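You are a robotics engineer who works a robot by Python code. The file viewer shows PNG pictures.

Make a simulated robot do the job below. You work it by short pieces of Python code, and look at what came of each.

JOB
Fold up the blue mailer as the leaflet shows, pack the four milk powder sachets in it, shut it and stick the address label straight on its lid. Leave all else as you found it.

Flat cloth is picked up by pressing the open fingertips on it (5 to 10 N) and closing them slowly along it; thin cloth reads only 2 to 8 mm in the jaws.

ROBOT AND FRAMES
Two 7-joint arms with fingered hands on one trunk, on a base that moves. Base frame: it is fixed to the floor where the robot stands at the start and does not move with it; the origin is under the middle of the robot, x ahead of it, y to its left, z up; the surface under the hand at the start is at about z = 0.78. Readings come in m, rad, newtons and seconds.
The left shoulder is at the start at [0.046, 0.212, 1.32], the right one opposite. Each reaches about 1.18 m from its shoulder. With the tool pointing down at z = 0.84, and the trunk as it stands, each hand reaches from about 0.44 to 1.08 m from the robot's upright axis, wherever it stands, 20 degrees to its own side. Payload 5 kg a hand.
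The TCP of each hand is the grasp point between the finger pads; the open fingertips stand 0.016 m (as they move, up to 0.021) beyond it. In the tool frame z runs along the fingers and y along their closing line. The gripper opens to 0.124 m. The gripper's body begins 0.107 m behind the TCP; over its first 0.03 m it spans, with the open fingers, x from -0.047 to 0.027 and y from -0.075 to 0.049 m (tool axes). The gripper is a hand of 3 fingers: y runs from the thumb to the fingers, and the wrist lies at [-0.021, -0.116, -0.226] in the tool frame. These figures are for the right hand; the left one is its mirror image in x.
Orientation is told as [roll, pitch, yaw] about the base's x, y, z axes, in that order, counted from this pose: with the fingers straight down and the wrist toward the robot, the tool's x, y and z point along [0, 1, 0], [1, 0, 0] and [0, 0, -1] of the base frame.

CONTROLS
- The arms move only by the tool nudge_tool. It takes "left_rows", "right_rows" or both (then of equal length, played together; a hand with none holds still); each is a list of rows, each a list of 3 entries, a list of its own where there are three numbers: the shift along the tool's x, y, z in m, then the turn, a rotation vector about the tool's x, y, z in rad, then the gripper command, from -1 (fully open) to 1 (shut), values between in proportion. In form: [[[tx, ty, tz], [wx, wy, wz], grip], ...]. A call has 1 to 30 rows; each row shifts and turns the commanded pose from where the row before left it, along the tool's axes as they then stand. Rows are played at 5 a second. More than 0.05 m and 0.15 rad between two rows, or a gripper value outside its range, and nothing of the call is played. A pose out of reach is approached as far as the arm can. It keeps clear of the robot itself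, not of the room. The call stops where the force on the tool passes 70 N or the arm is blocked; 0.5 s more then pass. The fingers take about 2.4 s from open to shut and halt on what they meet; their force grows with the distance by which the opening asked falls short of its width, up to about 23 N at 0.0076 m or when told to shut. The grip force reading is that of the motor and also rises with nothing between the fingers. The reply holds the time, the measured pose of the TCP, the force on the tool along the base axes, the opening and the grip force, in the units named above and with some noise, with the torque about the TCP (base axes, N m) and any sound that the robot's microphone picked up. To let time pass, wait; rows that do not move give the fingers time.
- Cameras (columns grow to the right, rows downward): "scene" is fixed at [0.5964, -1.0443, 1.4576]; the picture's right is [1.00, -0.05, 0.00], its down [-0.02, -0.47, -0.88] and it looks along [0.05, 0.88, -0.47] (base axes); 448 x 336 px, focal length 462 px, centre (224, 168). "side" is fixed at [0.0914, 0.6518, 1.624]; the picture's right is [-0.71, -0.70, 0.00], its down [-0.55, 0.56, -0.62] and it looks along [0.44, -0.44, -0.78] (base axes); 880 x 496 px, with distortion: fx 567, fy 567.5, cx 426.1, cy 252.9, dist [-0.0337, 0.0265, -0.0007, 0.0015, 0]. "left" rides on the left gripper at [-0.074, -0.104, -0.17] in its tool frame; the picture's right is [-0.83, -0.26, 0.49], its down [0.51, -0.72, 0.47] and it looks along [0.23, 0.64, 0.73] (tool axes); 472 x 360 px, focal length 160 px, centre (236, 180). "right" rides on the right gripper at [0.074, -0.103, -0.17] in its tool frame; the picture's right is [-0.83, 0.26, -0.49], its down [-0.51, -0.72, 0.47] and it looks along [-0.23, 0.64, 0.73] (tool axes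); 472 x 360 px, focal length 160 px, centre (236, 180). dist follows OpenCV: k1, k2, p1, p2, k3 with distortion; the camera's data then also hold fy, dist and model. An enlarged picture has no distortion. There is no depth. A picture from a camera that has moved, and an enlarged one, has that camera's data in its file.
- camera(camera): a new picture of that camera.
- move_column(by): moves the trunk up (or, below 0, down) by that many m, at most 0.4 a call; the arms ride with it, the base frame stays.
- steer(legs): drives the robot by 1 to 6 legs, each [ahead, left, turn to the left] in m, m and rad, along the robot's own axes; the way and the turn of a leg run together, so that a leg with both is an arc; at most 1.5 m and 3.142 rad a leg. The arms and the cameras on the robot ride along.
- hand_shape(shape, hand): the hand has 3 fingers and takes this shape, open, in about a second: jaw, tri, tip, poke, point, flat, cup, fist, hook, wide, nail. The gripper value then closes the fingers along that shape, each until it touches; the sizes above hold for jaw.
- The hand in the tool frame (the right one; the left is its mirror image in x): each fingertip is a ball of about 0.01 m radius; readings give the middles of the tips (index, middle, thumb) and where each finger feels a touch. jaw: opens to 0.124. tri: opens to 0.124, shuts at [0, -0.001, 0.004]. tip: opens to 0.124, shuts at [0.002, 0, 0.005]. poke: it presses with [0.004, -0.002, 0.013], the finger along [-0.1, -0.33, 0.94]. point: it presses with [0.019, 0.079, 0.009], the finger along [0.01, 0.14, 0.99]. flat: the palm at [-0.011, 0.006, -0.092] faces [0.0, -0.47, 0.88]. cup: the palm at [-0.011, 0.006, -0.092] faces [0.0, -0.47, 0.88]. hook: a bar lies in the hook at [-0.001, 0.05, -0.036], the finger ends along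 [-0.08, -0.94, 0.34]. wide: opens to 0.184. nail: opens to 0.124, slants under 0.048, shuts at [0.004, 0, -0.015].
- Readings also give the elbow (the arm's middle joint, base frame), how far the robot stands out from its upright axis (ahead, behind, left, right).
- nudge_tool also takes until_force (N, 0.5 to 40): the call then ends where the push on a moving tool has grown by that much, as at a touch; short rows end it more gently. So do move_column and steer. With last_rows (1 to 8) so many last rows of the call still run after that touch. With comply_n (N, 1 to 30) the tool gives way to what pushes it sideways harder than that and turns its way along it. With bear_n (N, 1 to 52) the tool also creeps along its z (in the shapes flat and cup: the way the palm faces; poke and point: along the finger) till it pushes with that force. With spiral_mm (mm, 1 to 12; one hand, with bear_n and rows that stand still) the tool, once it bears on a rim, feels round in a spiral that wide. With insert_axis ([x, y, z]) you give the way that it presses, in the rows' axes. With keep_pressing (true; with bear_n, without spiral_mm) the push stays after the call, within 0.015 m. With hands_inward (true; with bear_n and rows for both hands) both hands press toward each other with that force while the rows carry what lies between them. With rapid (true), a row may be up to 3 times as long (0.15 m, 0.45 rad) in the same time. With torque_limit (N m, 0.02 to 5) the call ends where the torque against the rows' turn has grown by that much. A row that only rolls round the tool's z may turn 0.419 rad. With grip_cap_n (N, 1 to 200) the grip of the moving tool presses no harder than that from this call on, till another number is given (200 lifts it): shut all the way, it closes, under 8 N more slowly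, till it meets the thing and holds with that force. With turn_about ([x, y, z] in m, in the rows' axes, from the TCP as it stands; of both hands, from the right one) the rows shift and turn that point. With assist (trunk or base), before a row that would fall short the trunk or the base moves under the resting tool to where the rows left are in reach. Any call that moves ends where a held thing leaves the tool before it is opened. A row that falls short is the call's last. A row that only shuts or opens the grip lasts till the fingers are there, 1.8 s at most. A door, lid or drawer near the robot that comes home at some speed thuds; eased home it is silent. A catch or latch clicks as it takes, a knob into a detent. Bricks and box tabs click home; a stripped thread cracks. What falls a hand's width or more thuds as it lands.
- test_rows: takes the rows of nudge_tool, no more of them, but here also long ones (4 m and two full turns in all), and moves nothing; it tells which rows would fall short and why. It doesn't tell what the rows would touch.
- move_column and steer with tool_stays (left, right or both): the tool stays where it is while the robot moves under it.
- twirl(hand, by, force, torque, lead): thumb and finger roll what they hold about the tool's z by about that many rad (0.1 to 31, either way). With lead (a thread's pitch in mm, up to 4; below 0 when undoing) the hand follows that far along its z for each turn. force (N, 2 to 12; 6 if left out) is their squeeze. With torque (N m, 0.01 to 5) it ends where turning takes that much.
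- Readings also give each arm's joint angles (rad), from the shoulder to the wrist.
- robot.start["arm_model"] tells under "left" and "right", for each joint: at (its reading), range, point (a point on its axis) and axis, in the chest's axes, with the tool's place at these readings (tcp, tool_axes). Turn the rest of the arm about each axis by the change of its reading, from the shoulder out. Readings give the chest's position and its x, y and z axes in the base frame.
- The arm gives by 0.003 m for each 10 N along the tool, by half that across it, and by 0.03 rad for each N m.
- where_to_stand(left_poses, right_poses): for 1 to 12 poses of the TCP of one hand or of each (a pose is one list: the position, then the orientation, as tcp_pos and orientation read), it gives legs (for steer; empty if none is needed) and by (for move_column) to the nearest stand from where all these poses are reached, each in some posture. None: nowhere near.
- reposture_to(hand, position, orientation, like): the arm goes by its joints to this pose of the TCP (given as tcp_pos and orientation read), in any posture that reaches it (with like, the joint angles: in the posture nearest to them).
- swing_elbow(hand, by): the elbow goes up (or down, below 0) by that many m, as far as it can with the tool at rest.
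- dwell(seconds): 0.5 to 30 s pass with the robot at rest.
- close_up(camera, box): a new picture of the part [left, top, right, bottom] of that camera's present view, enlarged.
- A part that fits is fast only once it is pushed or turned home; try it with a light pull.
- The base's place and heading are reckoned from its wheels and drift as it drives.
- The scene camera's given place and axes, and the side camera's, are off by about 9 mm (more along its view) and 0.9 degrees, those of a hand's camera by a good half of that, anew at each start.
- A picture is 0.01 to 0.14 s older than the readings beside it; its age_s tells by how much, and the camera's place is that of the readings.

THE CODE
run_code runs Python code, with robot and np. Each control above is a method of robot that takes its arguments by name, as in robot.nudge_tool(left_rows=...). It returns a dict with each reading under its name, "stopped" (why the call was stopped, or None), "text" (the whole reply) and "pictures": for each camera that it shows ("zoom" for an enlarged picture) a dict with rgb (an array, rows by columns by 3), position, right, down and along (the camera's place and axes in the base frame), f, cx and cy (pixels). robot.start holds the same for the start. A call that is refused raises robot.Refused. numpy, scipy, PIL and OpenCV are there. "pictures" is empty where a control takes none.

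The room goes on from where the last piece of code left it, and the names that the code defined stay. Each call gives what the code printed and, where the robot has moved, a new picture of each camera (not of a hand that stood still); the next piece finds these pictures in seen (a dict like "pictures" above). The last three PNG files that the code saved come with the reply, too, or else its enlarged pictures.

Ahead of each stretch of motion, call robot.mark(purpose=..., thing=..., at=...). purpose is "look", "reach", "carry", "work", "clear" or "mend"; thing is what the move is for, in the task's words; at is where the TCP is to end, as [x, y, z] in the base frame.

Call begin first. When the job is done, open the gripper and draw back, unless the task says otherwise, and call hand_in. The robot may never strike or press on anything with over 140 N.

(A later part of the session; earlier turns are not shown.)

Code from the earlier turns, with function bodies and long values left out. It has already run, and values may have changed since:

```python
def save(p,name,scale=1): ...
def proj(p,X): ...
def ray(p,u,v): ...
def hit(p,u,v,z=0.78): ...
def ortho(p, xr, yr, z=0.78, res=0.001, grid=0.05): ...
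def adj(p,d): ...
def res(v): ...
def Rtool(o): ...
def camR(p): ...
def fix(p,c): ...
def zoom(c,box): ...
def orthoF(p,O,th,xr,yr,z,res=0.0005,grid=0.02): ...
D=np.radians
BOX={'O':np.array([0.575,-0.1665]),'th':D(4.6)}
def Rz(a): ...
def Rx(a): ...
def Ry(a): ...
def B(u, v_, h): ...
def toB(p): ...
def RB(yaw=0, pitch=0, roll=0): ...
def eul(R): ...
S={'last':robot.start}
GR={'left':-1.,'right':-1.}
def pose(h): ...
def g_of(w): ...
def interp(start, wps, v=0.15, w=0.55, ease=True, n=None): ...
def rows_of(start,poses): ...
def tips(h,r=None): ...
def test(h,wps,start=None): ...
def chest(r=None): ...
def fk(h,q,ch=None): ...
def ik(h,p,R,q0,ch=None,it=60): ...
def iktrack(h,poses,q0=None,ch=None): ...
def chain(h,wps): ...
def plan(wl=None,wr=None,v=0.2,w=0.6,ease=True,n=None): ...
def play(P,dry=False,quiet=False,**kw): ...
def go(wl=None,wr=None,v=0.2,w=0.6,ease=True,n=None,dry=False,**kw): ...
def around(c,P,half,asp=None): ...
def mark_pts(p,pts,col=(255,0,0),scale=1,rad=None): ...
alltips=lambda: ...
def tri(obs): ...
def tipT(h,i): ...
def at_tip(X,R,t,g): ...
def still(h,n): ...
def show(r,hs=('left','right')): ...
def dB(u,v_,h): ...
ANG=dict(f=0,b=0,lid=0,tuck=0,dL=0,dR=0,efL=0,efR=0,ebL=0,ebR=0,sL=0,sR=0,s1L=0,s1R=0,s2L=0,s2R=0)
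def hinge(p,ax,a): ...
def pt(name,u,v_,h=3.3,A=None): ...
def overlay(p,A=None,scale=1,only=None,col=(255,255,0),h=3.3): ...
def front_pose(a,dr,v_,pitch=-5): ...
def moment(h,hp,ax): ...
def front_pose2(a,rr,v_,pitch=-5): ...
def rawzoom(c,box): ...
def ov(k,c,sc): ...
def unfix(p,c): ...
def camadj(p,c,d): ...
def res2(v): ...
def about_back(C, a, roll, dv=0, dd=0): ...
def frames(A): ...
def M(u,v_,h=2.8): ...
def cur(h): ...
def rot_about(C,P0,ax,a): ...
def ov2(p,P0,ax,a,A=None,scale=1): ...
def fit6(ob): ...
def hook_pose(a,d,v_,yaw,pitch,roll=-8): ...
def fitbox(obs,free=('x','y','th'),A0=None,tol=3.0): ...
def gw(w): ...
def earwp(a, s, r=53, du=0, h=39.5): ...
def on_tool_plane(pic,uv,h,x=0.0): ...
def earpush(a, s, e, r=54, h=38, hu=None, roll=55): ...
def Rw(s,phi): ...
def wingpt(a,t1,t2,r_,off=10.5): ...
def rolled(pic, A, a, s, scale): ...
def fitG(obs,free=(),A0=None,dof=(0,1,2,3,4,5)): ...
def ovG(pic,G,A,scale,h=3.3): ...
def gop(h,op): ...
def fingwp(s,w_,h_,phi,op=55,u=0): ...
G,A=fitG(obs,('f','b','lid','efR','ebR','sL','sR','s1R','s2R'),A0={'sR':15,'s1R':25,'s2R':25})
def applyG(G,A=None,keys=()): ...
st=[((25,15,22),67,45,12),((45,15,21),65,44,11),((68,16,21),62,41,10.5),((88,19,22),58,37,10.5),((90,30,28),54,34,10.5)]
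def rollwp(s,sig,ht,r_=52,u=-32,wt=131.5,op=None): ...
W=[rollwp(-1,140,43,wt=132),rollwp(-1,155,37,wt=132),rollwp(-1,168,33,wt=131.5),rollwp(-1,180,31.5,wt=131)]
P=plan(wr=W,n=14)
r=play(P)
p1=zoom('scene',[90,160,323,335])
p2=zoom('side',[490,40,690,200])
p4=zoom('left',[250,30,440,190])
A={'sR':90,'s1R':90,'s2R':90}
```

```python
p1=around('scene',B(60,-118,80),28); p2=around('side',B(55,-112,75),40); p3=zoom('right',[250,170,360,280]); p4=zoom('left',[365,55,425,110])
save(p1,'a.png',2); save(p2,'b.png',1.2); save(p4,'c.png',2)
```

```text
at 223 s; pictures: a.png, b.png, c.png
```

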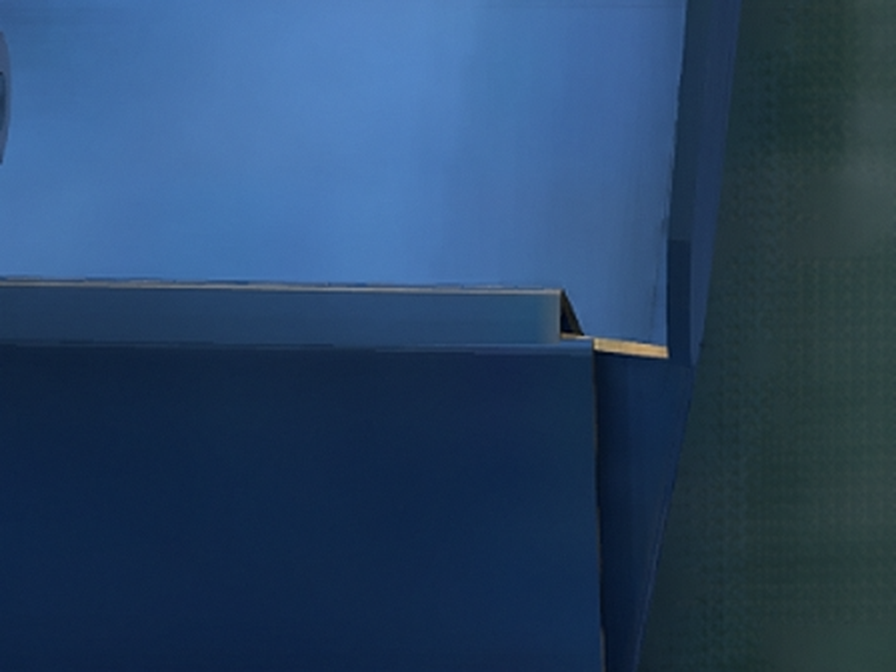

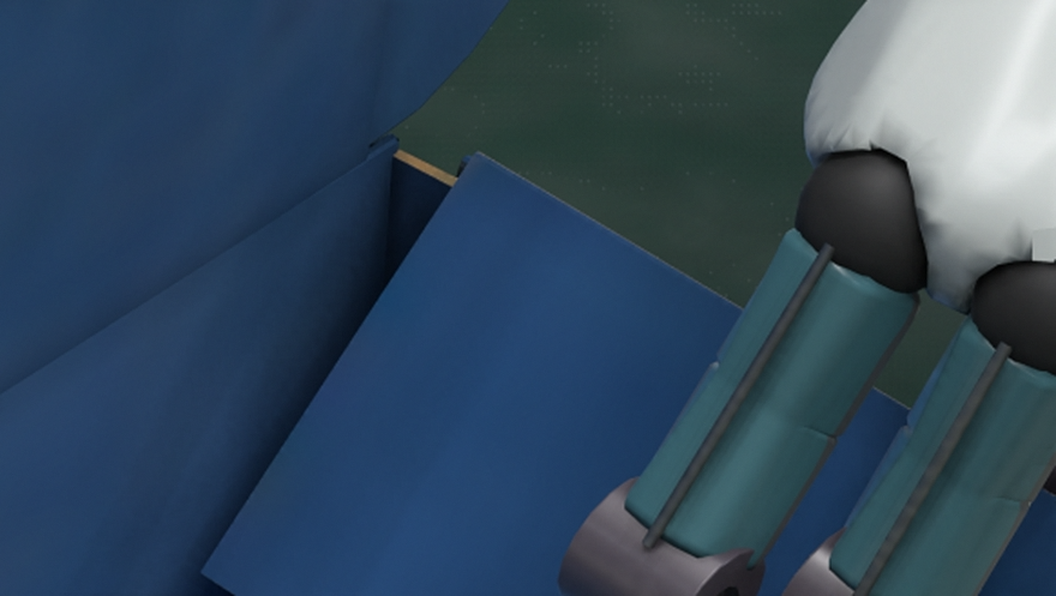

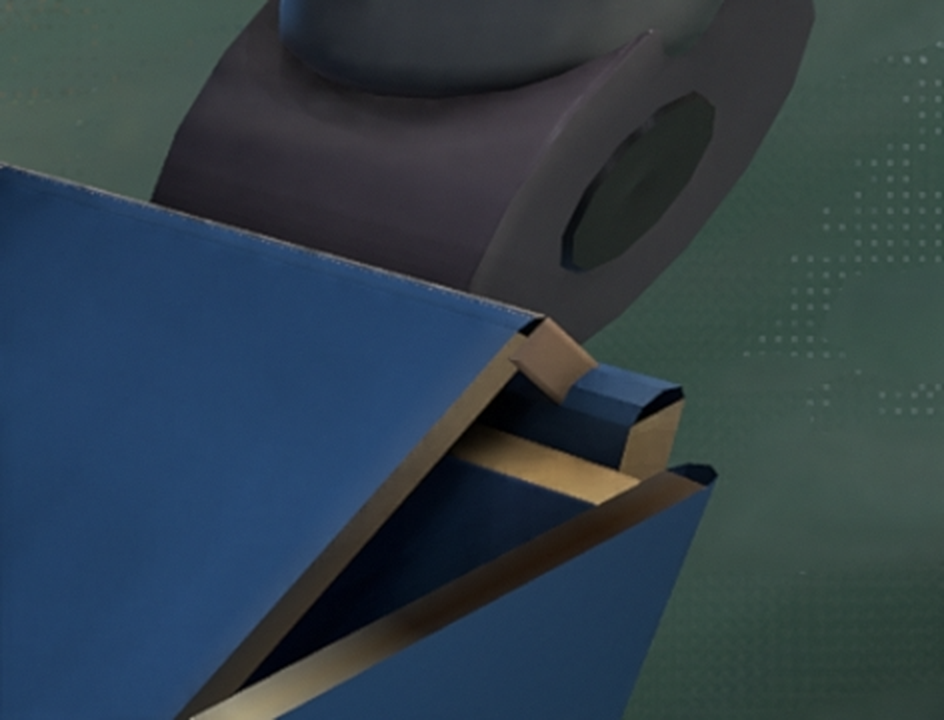

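```python
CMD={}
def play(P,dry=False,quiet=False,start=None,**kw):
    st={h:(start or {}).get(h) or cur(h) for h in P}
    rows={h+'_rows':rows_of(st[h],x) for h,x in P.items()}
    for k,x in rows.items():
        a=max(np.linalg.norm(r_[0]) for r_ in x); b=max(np.linalg.norm(r_[1]) for r_ in x)
        assert a<0.05 and b<0.15,(k,a,b)
    n=len(next(iter(rows.values())))
    if dry:
        print('rows',n,robot.test_rows(**{k:x[:30] for k,x in rows.items()})['text'].split('\n')[0:1]); return
    for i in range(0,n,30):
        r=robot.nudge_tool(**{k:x[i:i+30] for k,x in rows.items()},**kw)
        for h in P: GR[h]=P[h][min(i+29,n-1)][2]; CMD[h]=None if r['stopped'] else P[h][min(i+29,n-1)]
        S['last']=r
        if r['stopped']: break
    if not quiet: show(r,tuple(P))
    return r
robot.mark(purpose="mend", thing="the mailer's back wall, which jams the side wall", at=B(95,88,265).tolist())
w0=W[-1]; ez=rollwp(-1,113,57)
PR=interp((w0[0],w0[1],ez[2]),[ez],n=5)
r=play({'right':PR},start={'right':w0})
RS=RB(0,0,-55); g5=g_of(0.05)
WL=[(B(-76,51,24),RB(0,-4,-2),g_of(0.02)),(B(-80,55,70),RB(0,-4,-3),g_of(0.04)),(B(-70,75,135),RB(0,-2,-15),g5),(B(20,135,245),RB(0,0,-45),g5),(B(100,135,275),RS,g5)]
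go(WL,dry=True)
for q,e in iktrack('left',plan(WL)['left'])[::3]: print(np.round(q,2),round(e,4))
p1=zoom('scene',[90,60,380,335]); p2=zoom('side',[440,0,700,260]); p4=zoom('left',[250,30,440,190])
A={'sR':88,'s1R':45,'s2R':70}
save(overlay(p1,A,2),'a.png'); save(overlay(p2,A,1.3),'b.png'); save(p4,'c.png',2)
```

```text
t 224.5 stopped: None
  right box [-33.4 -98.7  73.4] ori [ -0.1 -15.8  86.2] F(box) [ 0.1 -0.9 -1. ] w 0.0516 gf 0.1 idx [-41.8 -63.7  78.5] thumb [ -33.5 -135.    59. ]
    touch [None, None, [-33.5, -124.7, 58.3]]
   {'left_still pressing with': 16}
rows 15 ['every row is in reach']
[ 0.25  0.25 -0.95  2.09 -0.36 -1.45  0.94] 0.0
[ 0.26  0.25 -0.94  2.14 -0.33 -1.5   0.9 ] 0.0
[ 0.27  0.29 -0.77  2.33 -0.05 -1.54  0.87] 0.0
[ 0.29  0.35 -0.47  2.36  0.41 -1.39  0.89] 0.0
[ 0.38  0.33 -0.3   2.2   0.75 -1.23  0.86] 0.0
at 224 s; pictures: scene, right, side, a.png, b.png, c.png
```

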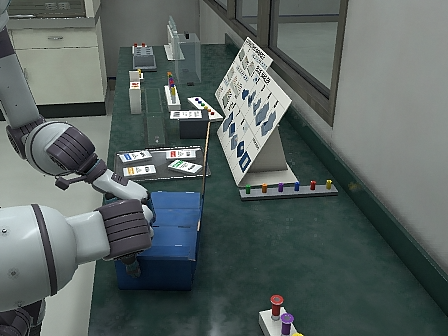

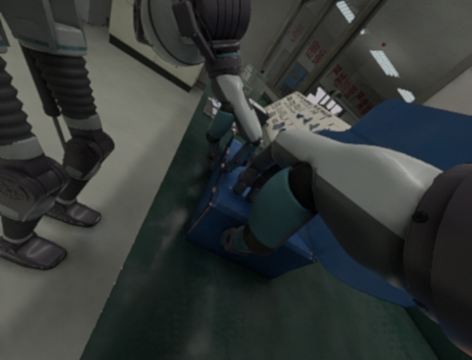

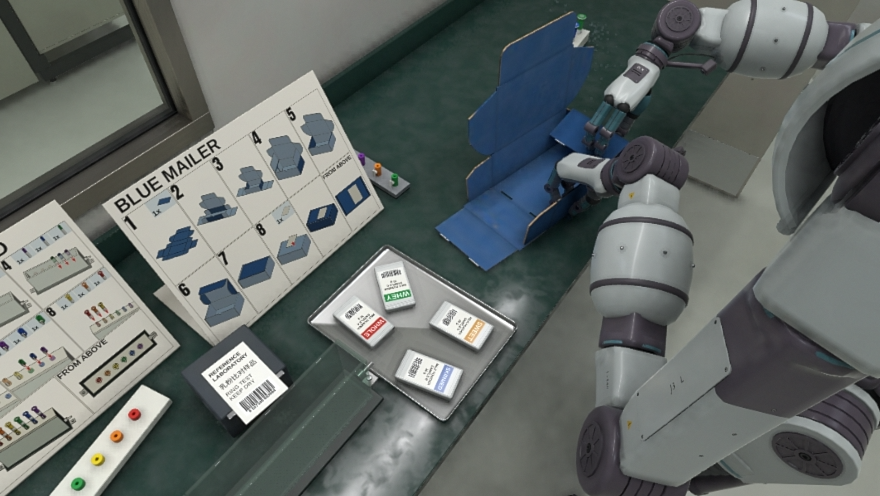

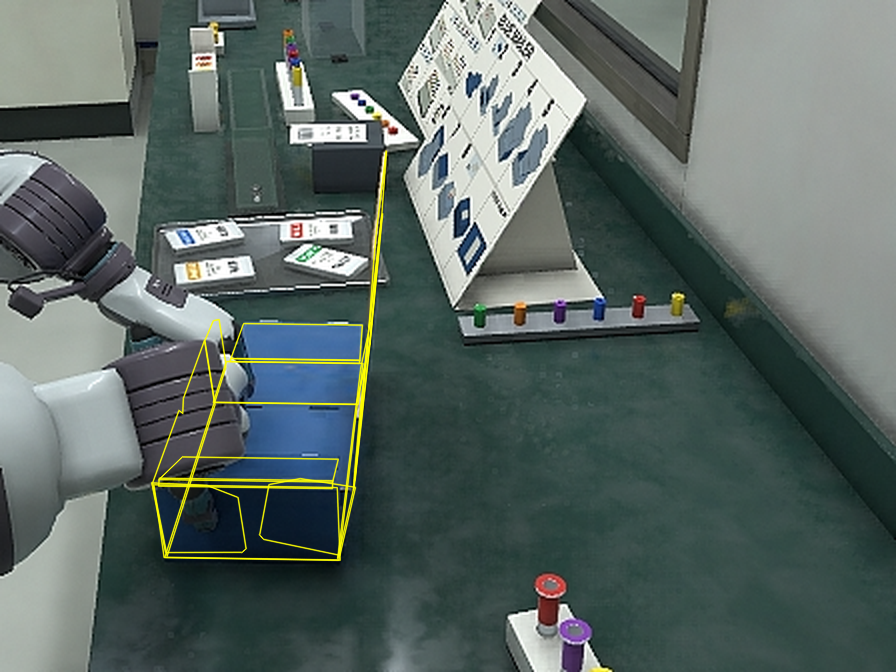

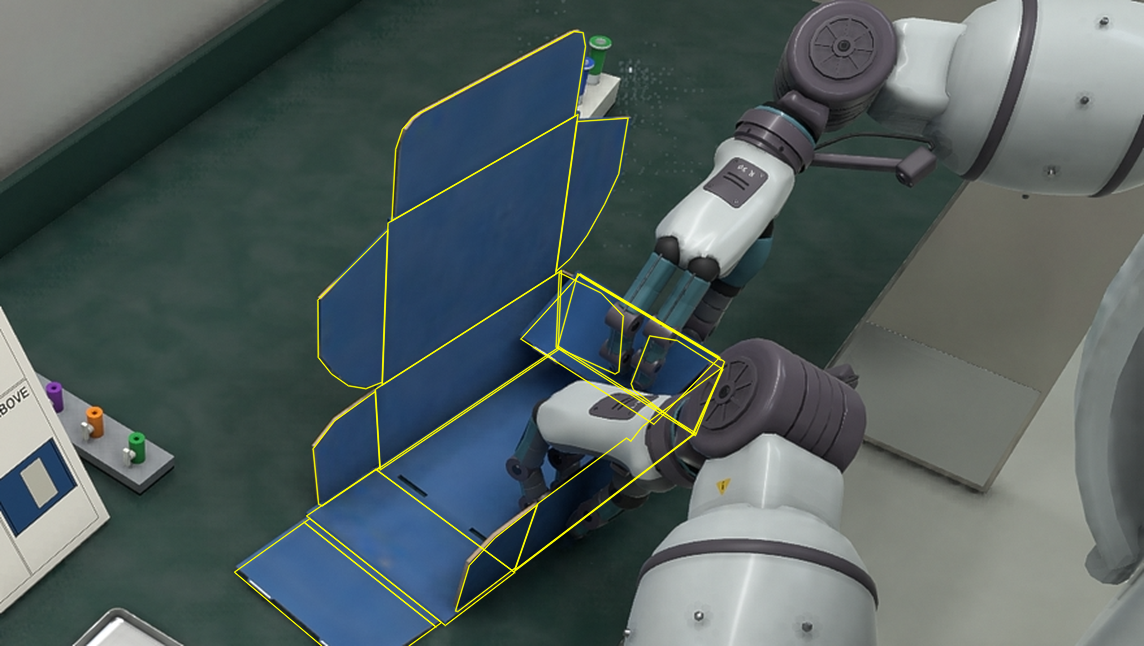

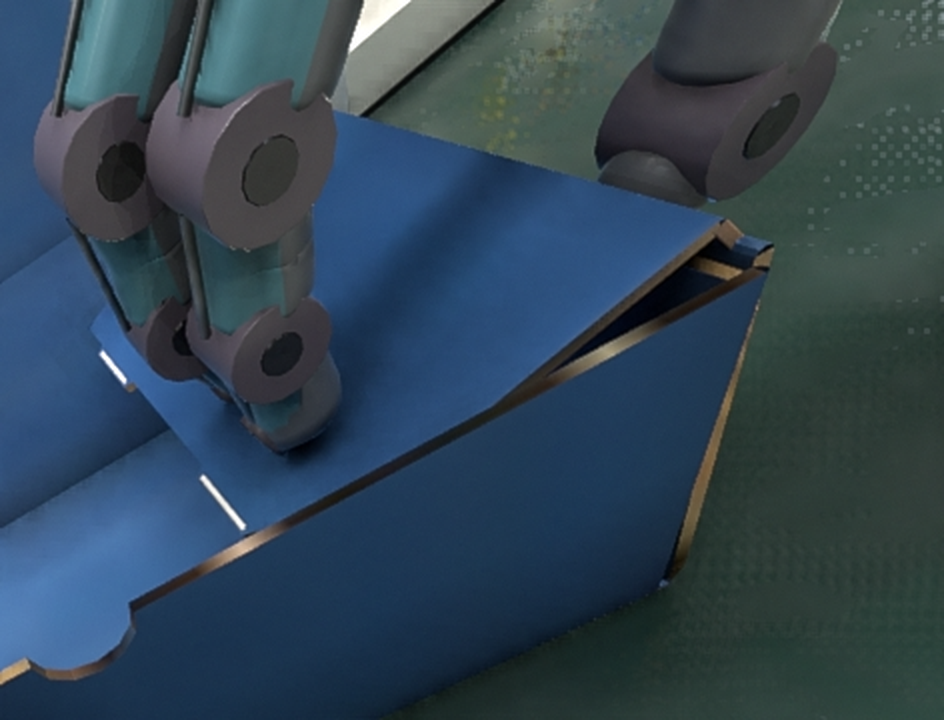

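```python
hold=rollwp(-1,121,52)
PL=interp(cur('left'),WL+[(B(100,98,272),RS,g5)],0.2,0.6)
PR=interp(CMD['right'],[hold],n=3); PR+=[PR[-1]]*(len(PL)-3)
r=play({'left':PL,'right':PR},start={'right':CMD['right']})
if not r['stopped']:
    robot.mark(purpose="mend", thing="the mailer's back wall, which jams the side wall", at=B(25,95,270).tolist())
    r=go([(B(25,95,270),RS,g5)],v=0.07); show(r,('right',))
p1=zoom('scene',[90,60,380,335]); p2=zoom('side',[440,0,700,260]); p5=around('scene',B(60,-118,60),35)
A={'sR':88,'s1R':50,'s2R':72,'b':87,'lid':12,'tuck':3}
save(overlay(p1,A,2),'a.png'); save(overlay(p2,A,1.3),'b.png'); save(overlay(p5,A,2),'c.png')
```

```text
t 228.8 stopped: None
  left box [101.1  98.8 266. ] ori [-54.7   0.3  -3.3] F(box) [ 0.2 -0.8 -0.5] w 0.0484 gf 0.0 idx [135.4  89.9 270. ] thumb [ 65.8  95.7 263. ]
  right box [-34.8 -97.7  64.8] ori [  0.5 -14.   85.9] F(box) [ 0.4 -0.6  0.6] w 0.0481 gf 0.5 idx [-42.4 -64.8  67.7] thumb [ -34.8 -130.6   53.7]
    touch [None, [-13.8, -65.3, 57.8], [-35.9, -120.5, 53.6]]
t 231.6 stopped: None
  left box [ 24.9  95.5 272.3] ori [-54.5   0.4  -3.5] F(box) [1.  0.8 1.1] w 0.0486 gf 0.1 idx [ 59.   86.4 275.9] thumb [-10.4  92.5 269.3]
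    touch [None, [50.7, 98.8, 254.7], None]
t 231.6 stopped: None
  right box [-35.  -97.6  64.8] ori [  0.5 -14.   86.1] F(box) [ 0.4 -0.9  0.5] w 0.0482 gf 0.6 idx [-42.7 -64.7  67.7] thumb [ -34.9 -130.5   53.7]
    touch [None, [-13.9, -65.0, 57.8], [-35.6, -120.3, 54.3]]
at 232 s; pictures: scene, right, left, side, a.png, b.png, c.png
```

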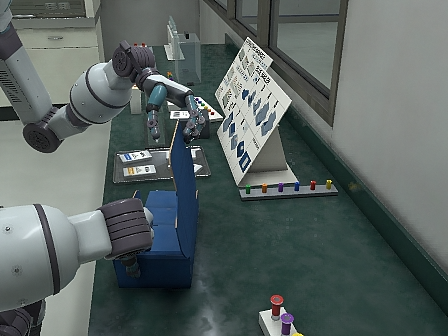

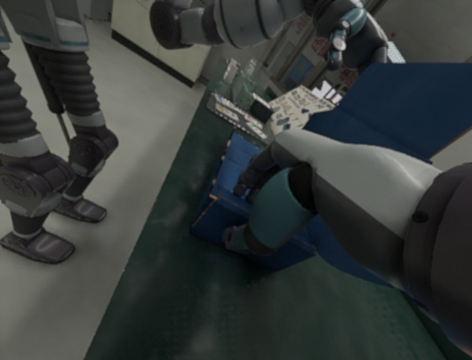

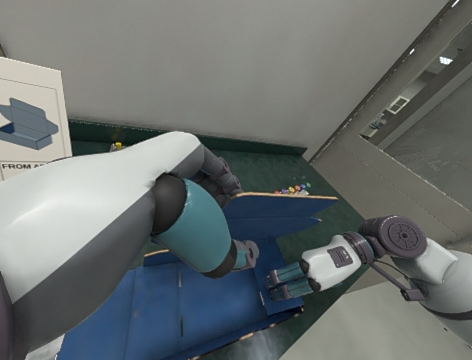

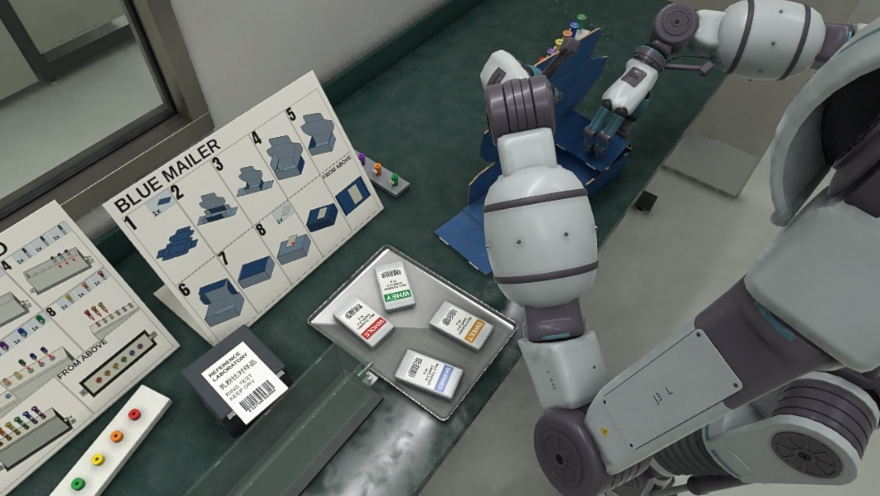

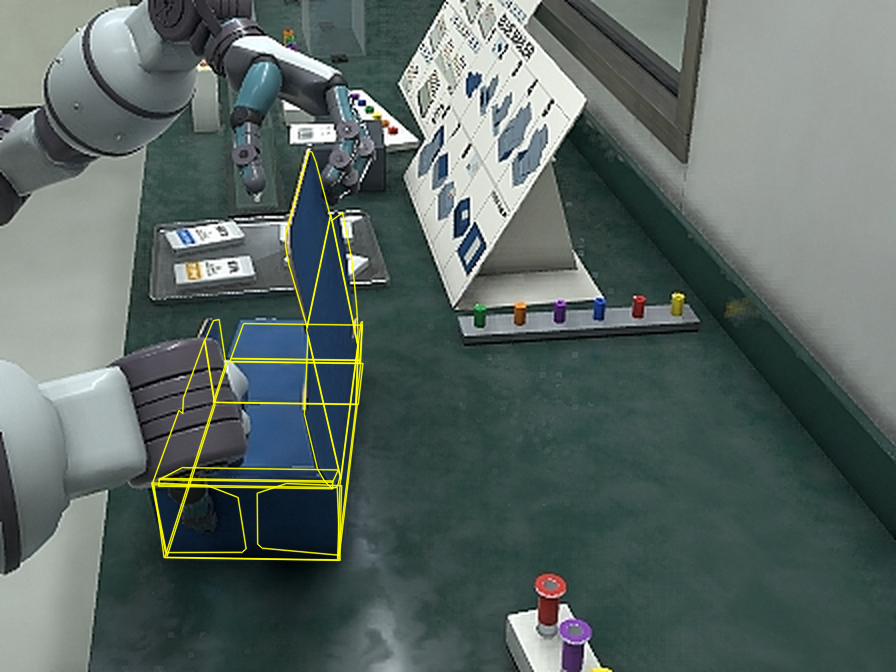

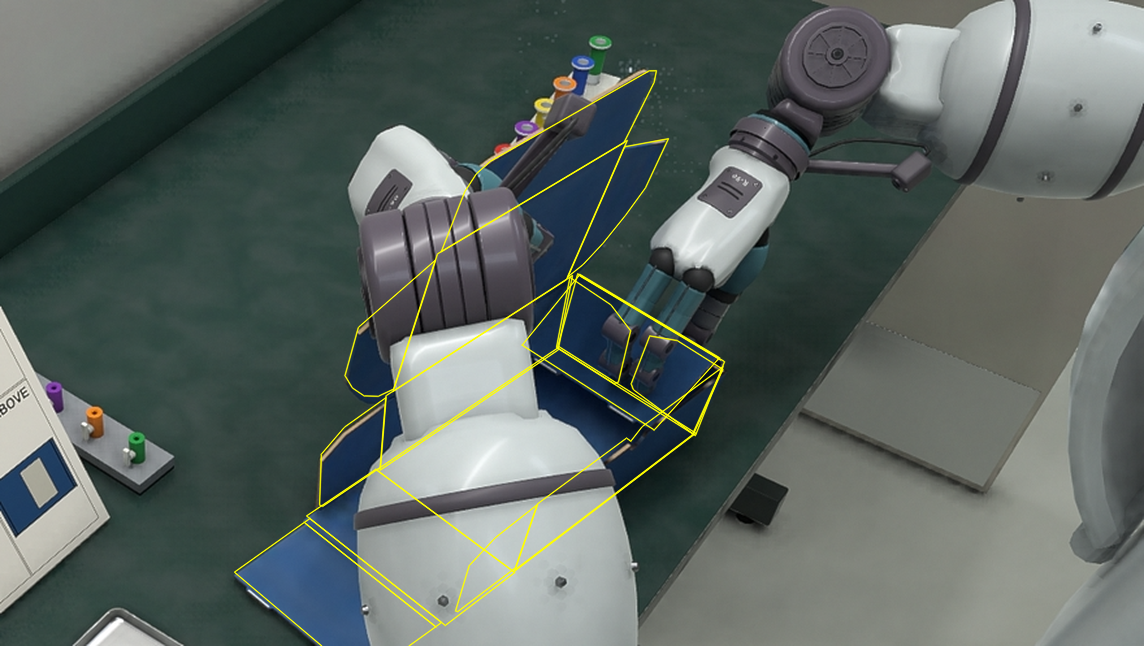

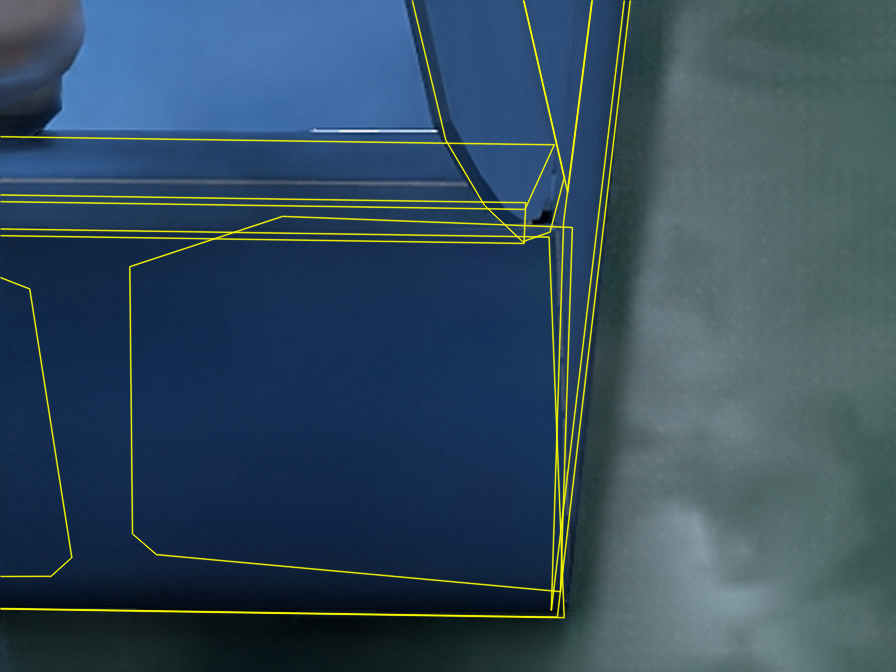

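```python
BOX['O']=B(-1.2,3.3,0)[:2]; BOX['th']+=D(0.5)
W=[rollwp(-1,138,45,wt=133),rollwp(-1,155,37,wt=132.5),rollwp(-1,168,33,wt=131.5),rollwp(-1,180,31.5,wt=131)]
robot.mark(purpose="work", thing="the mailer's right inner wall", at=W[-1][0].tolist())
P={'right':interp(cur('right'),W,n=16)}; P['right']+=[P['right'][-1]]*2
r=play(P,until_force=16); print([l for l in r['text'].split('\n') if 'sound' in l or 'click' in l or 'heard' in l])
p1=zoom('scene',[90,160,323,335]); p2=zoom('side',[520,60,680,200]); p4=zoom('left',[220,220,360,350])
save(p1,'a.png',2); save(p2,'b.png',1.3); save(p4,'c.png',2)
```

```text
t 235.5 stopped: None
  right box [ -36.  -114.8   41.2] ori [ 0.  -0.7 87. ] F(box) [ 1.3  5.7 12.3] w 0.015 gf 19.8 idx [ -43.4 -102.3   37.9] thumb [ -36.2 -125.5   40.1]
    touch [[-44.2, -108.3, 38.4], [-20.9, -107.6, 38.6], [-35.6, -117.7, 40.0]]
   {'left_mean force': [0.06, -0.23, 0.41], 'right_mean force': [1.16, 4.26, 11.77]}
[]
at 236 s; pictures: scene, right, side, a.png, b.png, c.png
```

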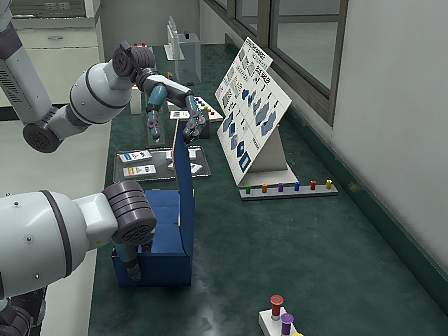

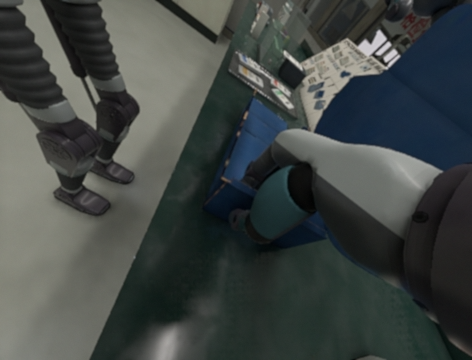

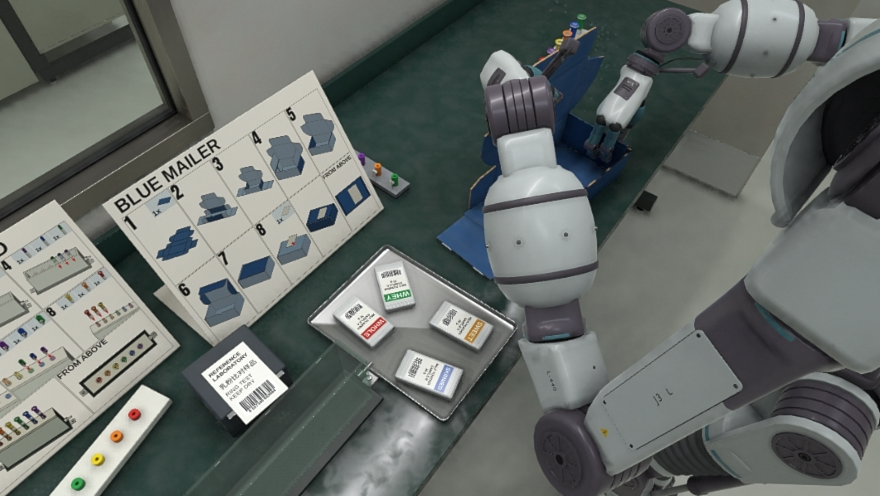

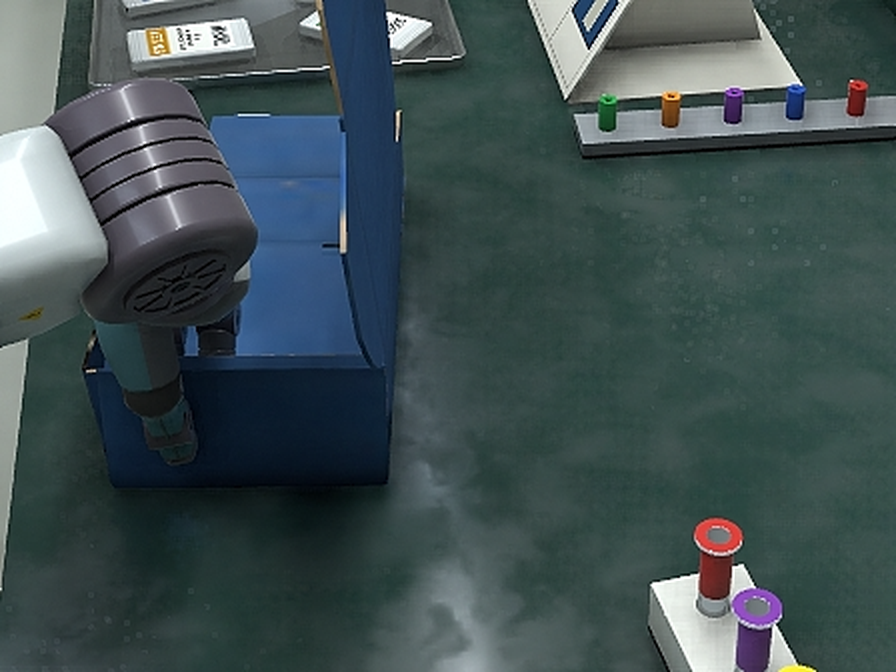

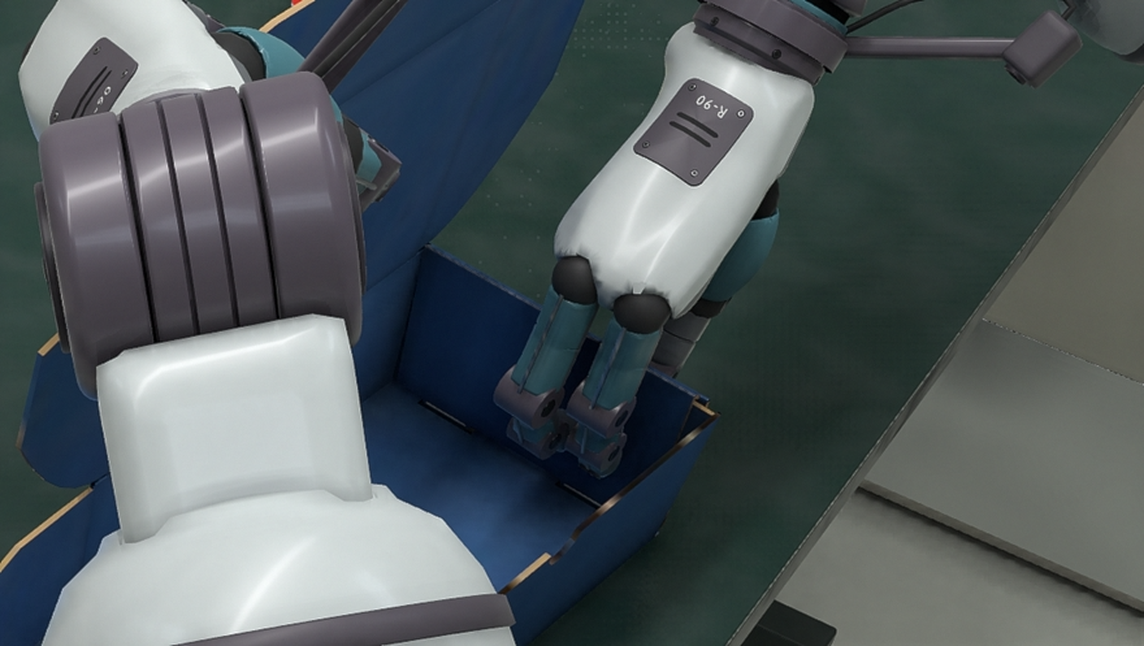

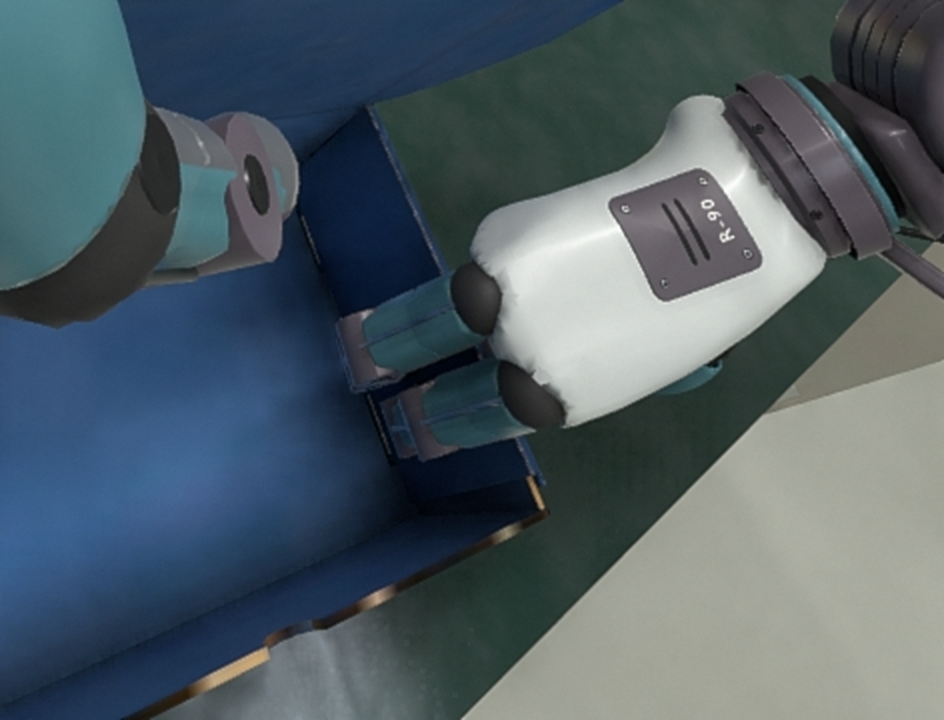

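```python
print(S['last']['text'][:700])
p2=around('side',B(0,-112,10),30); p5=around('side',B(-70,-115,75),16); p4=around('scene',B(-65,-118,75),20)
save(np.clip(p2['rgb'].astype(float)*1.8,0,255).astype(np.uint8),'a.png',1.3); save(np.clip(p5['rgb'].astype(float)*1.5,0,255).astype(np.uint8),'b.png',1.0); save(np.clip(p4['rgb'].astype(float)*1.5,0,255).astype(np.uint8),'c.png',2)
```

```text
clock: 235.5
left_tcp_pos: [0.5267, -0.0586, 1.0519]
left_orientation: [-0.955, 0.005, -0.061]
left_ft_force: [-0.7, 0.2, -0.3]
left_mean force: [0.06, -0.23, 0.41]
left_wrist_torque: [-0.01, -0.06, -0.01]
left_width: 0.0497
left_finger_force: 0.0
left_shape: jaw
left_fingertips: [[-0.0079, 0.0334, 0.0054], [0.0156, 0.0345, 0.0038], [0.0009, -0.0353, 0.0043]]
left_joint angles: [0.318, 0.264, -0.337, 2.264, 0.686, -1.216, 0.911]
left_elbow: [0.1121, 0.3271, 0.907]
right_tcp_pos: [0.4528, -0.2619, 0.8212]
right_orientation: [0.0, -0.013, 1.518]
right_ft_force: [1.6, 5.6, 12.3]
right_mean force: [1.16, 4.26, 11.77]
right_wrist_torque: [0.08, 0.03, 0.02]
right_width: 0.015
right_finger_force: 1
at 236 s; pictures: a.png, b.png, c.png
```

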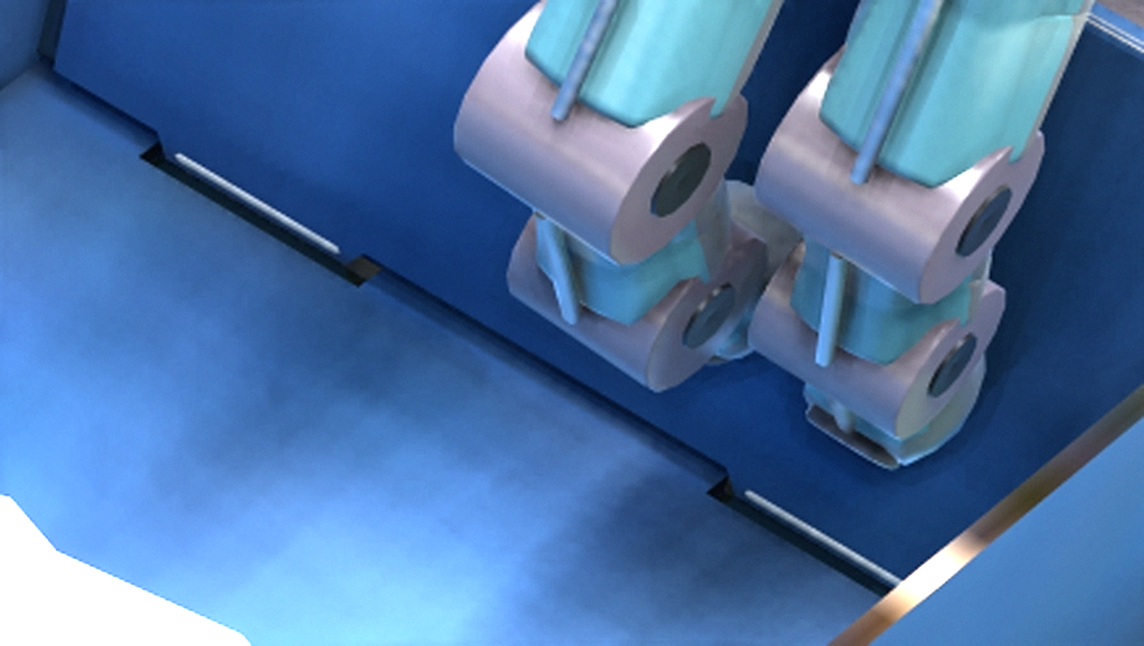

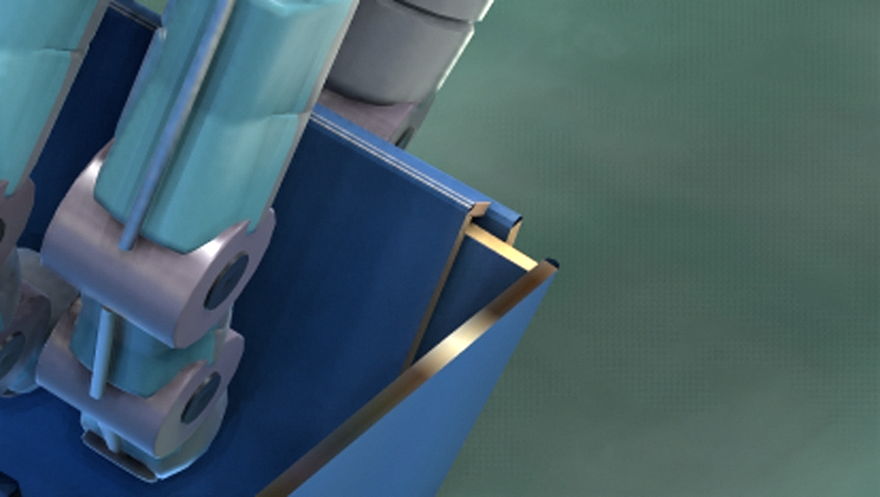

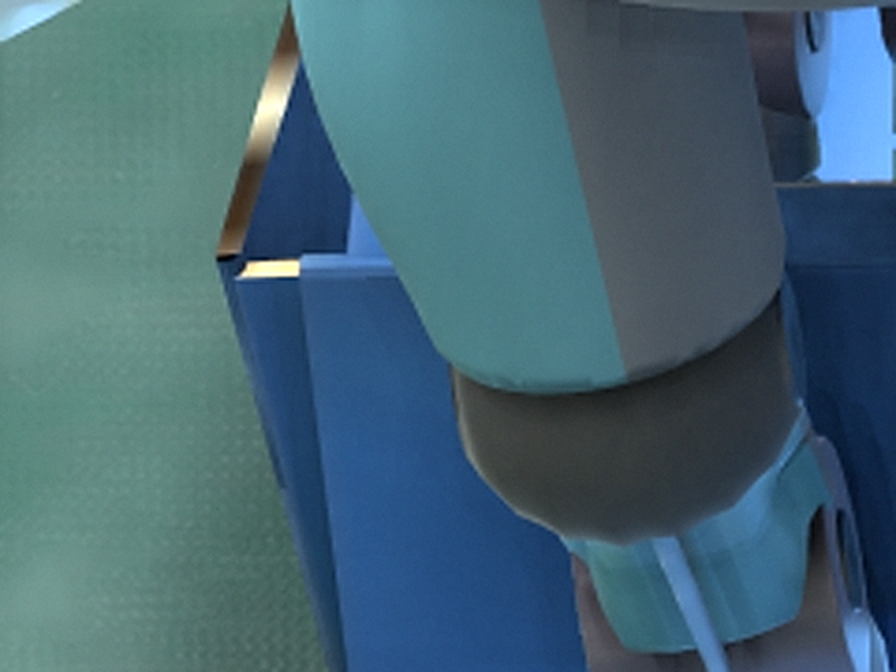

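```python
RP0=RB(0,0,0); g4=g_of(0.04)
WL=[(B(50,112,272),RS,g5),(B(42,138,272),RS,g5),(B(-18,132,266),RB(0,0,-48),g5),(B(-62,55,175),RB(0,0,-18),g4),(B(-78,-3,112),RP0,g4),(B(-74,-4,68),RP0,g4)]
robot.mark(purpose="mend", thing="the mailer's front wall, whose ear holds the tabs up", at=B(-57,-4,68).tolist())
PL=interp(cur('left'),WL,0.17,0.6)
play({'left':PL},dry=True)
for q,e in iktrack('left',PL)[::4]: print(np.round(q,2),round(e,4))
r=play({'left':PL,'right':[CMD['right']]*len(PL)},start={'right':CMD['right']},grip_cap_n=10)
p1=zoom('scene',[90,160,323,335]); p2=zoom('side',[480,60,680,260]); p4=zoom('left',[220,60,460,300])
A={'sR':90,'s1R':65,'s2R':115,'b':87,'lid':7,'f':83}
save(overlay(p1,A,2),'a.png'); save(overlay(p2,A,1.3),'b.png'); save(overlay(p4,A,2),'c.png')
```

```text
rows 14 ['every row is in reach']
[ 0.34  0.27 -0.32  2.24  0.71 -1.21  0.9 ] 0.0
[ 0.27  0.36 -0.34  2.41  0.6  -1.34  0.93] 0.0
[ 0.36  0.25 -0.78  2.35  0.03 -1.64  0.93] 0.0
[ 0.42  0.14 -1.05  2.1  -0.28 -1.74  0.94] 0.0
t 238.8 stopped: None
  left box [-75.   -5.2  66.2] ori [-0.2 -0.1 -3.4] F(box) [-0.3  0.5 -0.8] w 0.0421 gf 0.0 idx [-44.7 -12.8  61.1] thumb [-106.6   -4.9   63.5]
  right box [ -35.5 -118.9   38.6] ori [-0.1 -0.5 86.9] F(box) [-1.1  2.   4.9] w 0.0123 gf 9.7 idx [ -43.7 -107.    34.2] thumb [ -35.1 -131.9   36.2]
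    touch [[-43.8, -114.6, 34.9], [-19.7, -113.1, 35.6], [-35.7, -123.1, 37.2]]
at 239 s; pictures: scene, left, side, a.png, b.png, c.png
```

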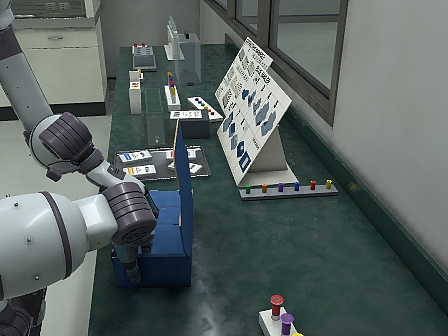

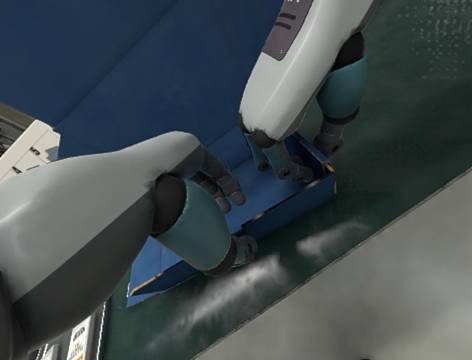

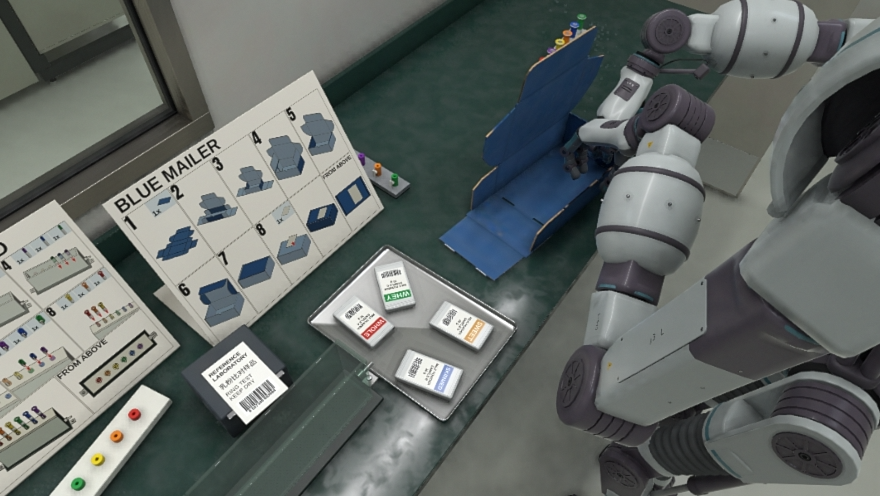

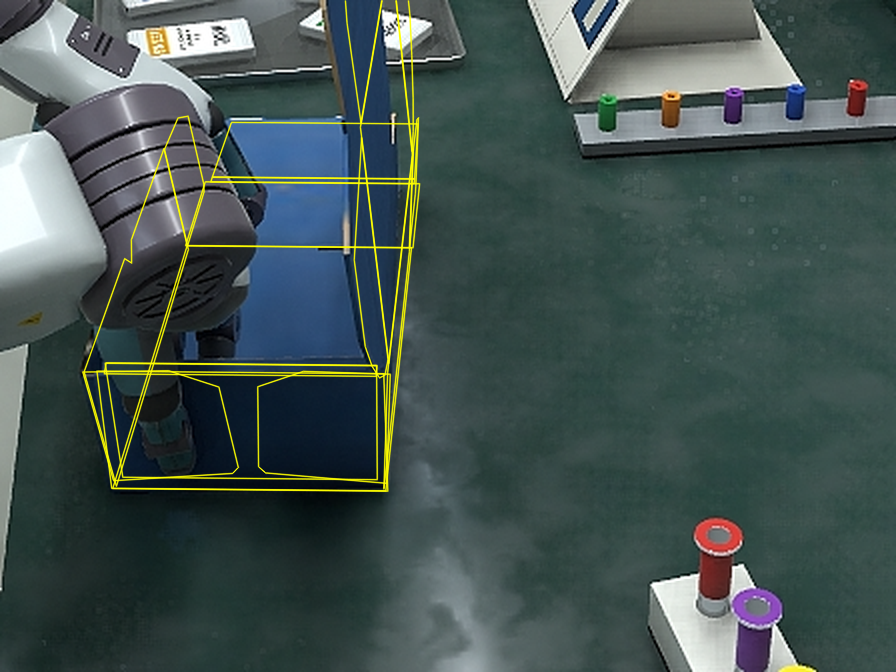

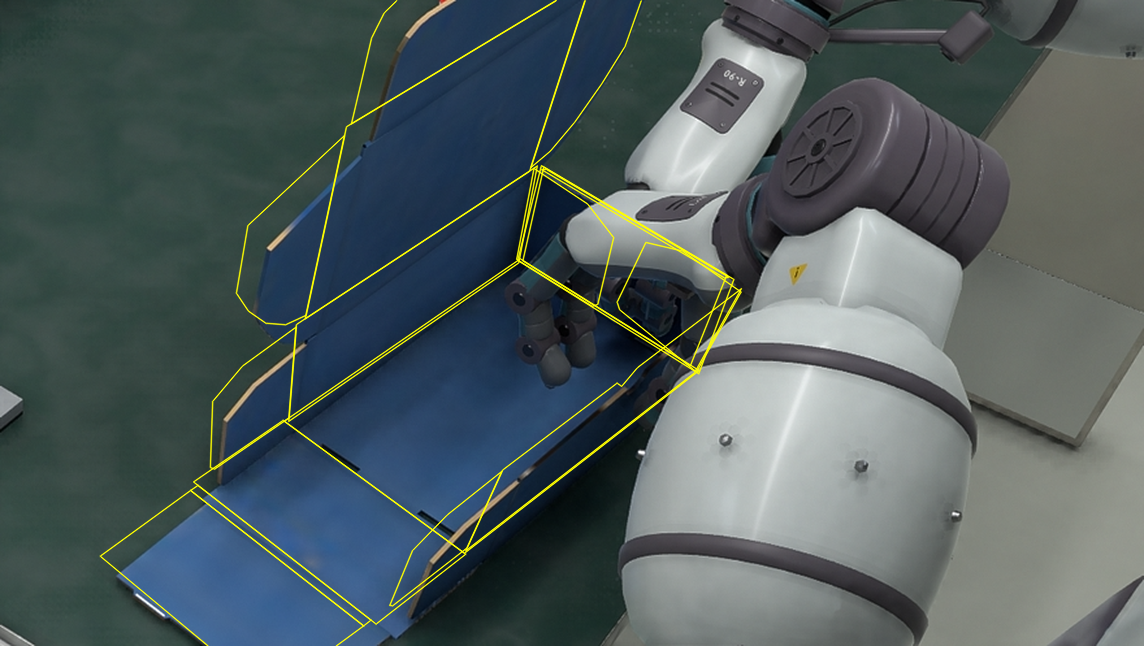

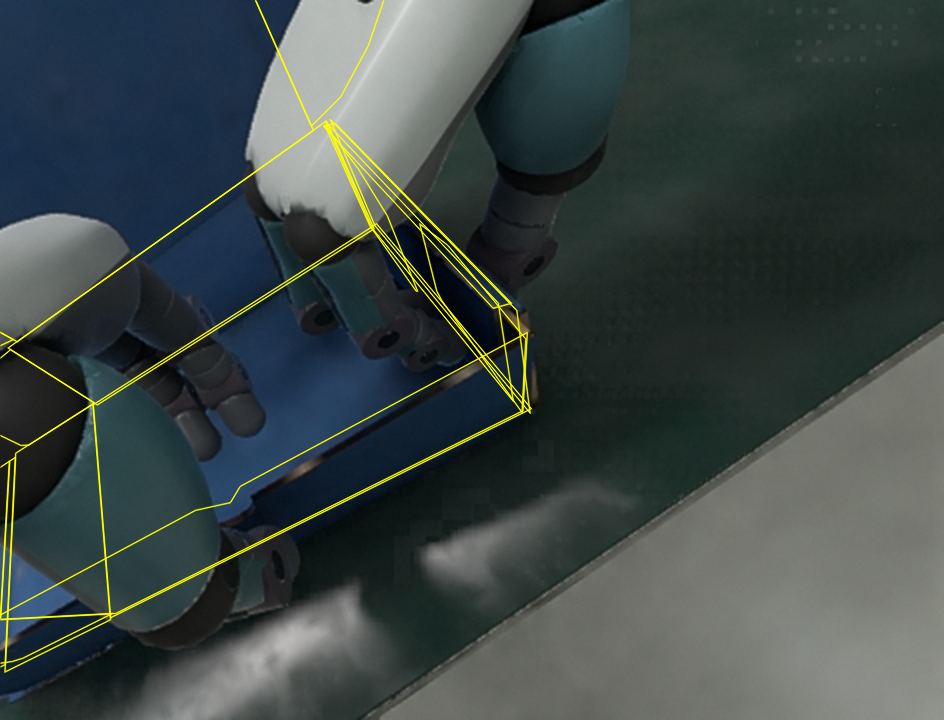

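```python
obs=[(p2,1.3,'s2L',M(71,287),(116,578)),(p2,1.3,'floor',M(40,114),(341,459)),(p2,1.3,'floor',M(-40,114),(436,523)),(p2,1.3,'ebL',M(139,189,1.6),(224,422)),(p2,1.3,'efL',M(-139,189,1.6),(429,575)),(p2,1.3,'dL',M(274,181,1.6),(269,249)),(p2,1.3,'b',M(156,117,1.6),(304,343)),(p2,1.3,'f',M(-156,117,1.6),(519,479)),
(p4,2,'f',M(-156,-117,1.6),(532,338)),(p1,2,'floor',M(77,-121.5,0.5),(388,487)),(p1,2,'floor',M(-77,-121.5,0.5),(114,487)),(p1,2,'ebL',M(139,189,1.6),(394,115)),(p1,2,'f',M(-156,-117,1.6),(84,371))]
G,A=fitG(obs,('f','b','lid'),A0={'b':89,'lid':9,'f':83},dof=(0,1,5))
applyG(G,A,('f','b','lid')); ANG.update(sR=90,s1R=70,s2R=110,efR=90,ebR=90); print(BOX); show(S['last'])
save(overlay(p2,{},1.3),'b.png'); save(overlay(p4,{},2),'c.png')
```

```text
pose [-5.1  3.5  0.   0.   0.   2.6] {'f': 83.3, 'b': 91.4, 'lid': 4.7} rms 1.72 max 5.7 4
{'O': array([ 0.48996364, -0.1454045 ]), 'th': np.float64(-0.0077601409885058245)}
t 238.8 stopped: None
  left box [-70.2  -5.5  66.2] ori [-0.2 -0.1 -3.4] F(box) [-0.3  0.5 -0.8] w 0.0421 gf 0.0 idx [-40.3 -14.5  61.1] thumb [-101.8   -3.8   63.5]
  right box [ -35.9 -121.    38.6] ori [-0.1 -0.5 86.9] F(box) [-1.   2.1  4.9] w 0.0123 gf 9.7 idx [ -43.6 -108.7   34.2] thumb [ -36.1 -134.    36.2]
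    touch [[-44.0, -116.3, 34.9], [-19.9, -115.9, 35.6], [-36.3, -125.2, 37.2]]
at 239 s; pictures: b.png, c.png
```

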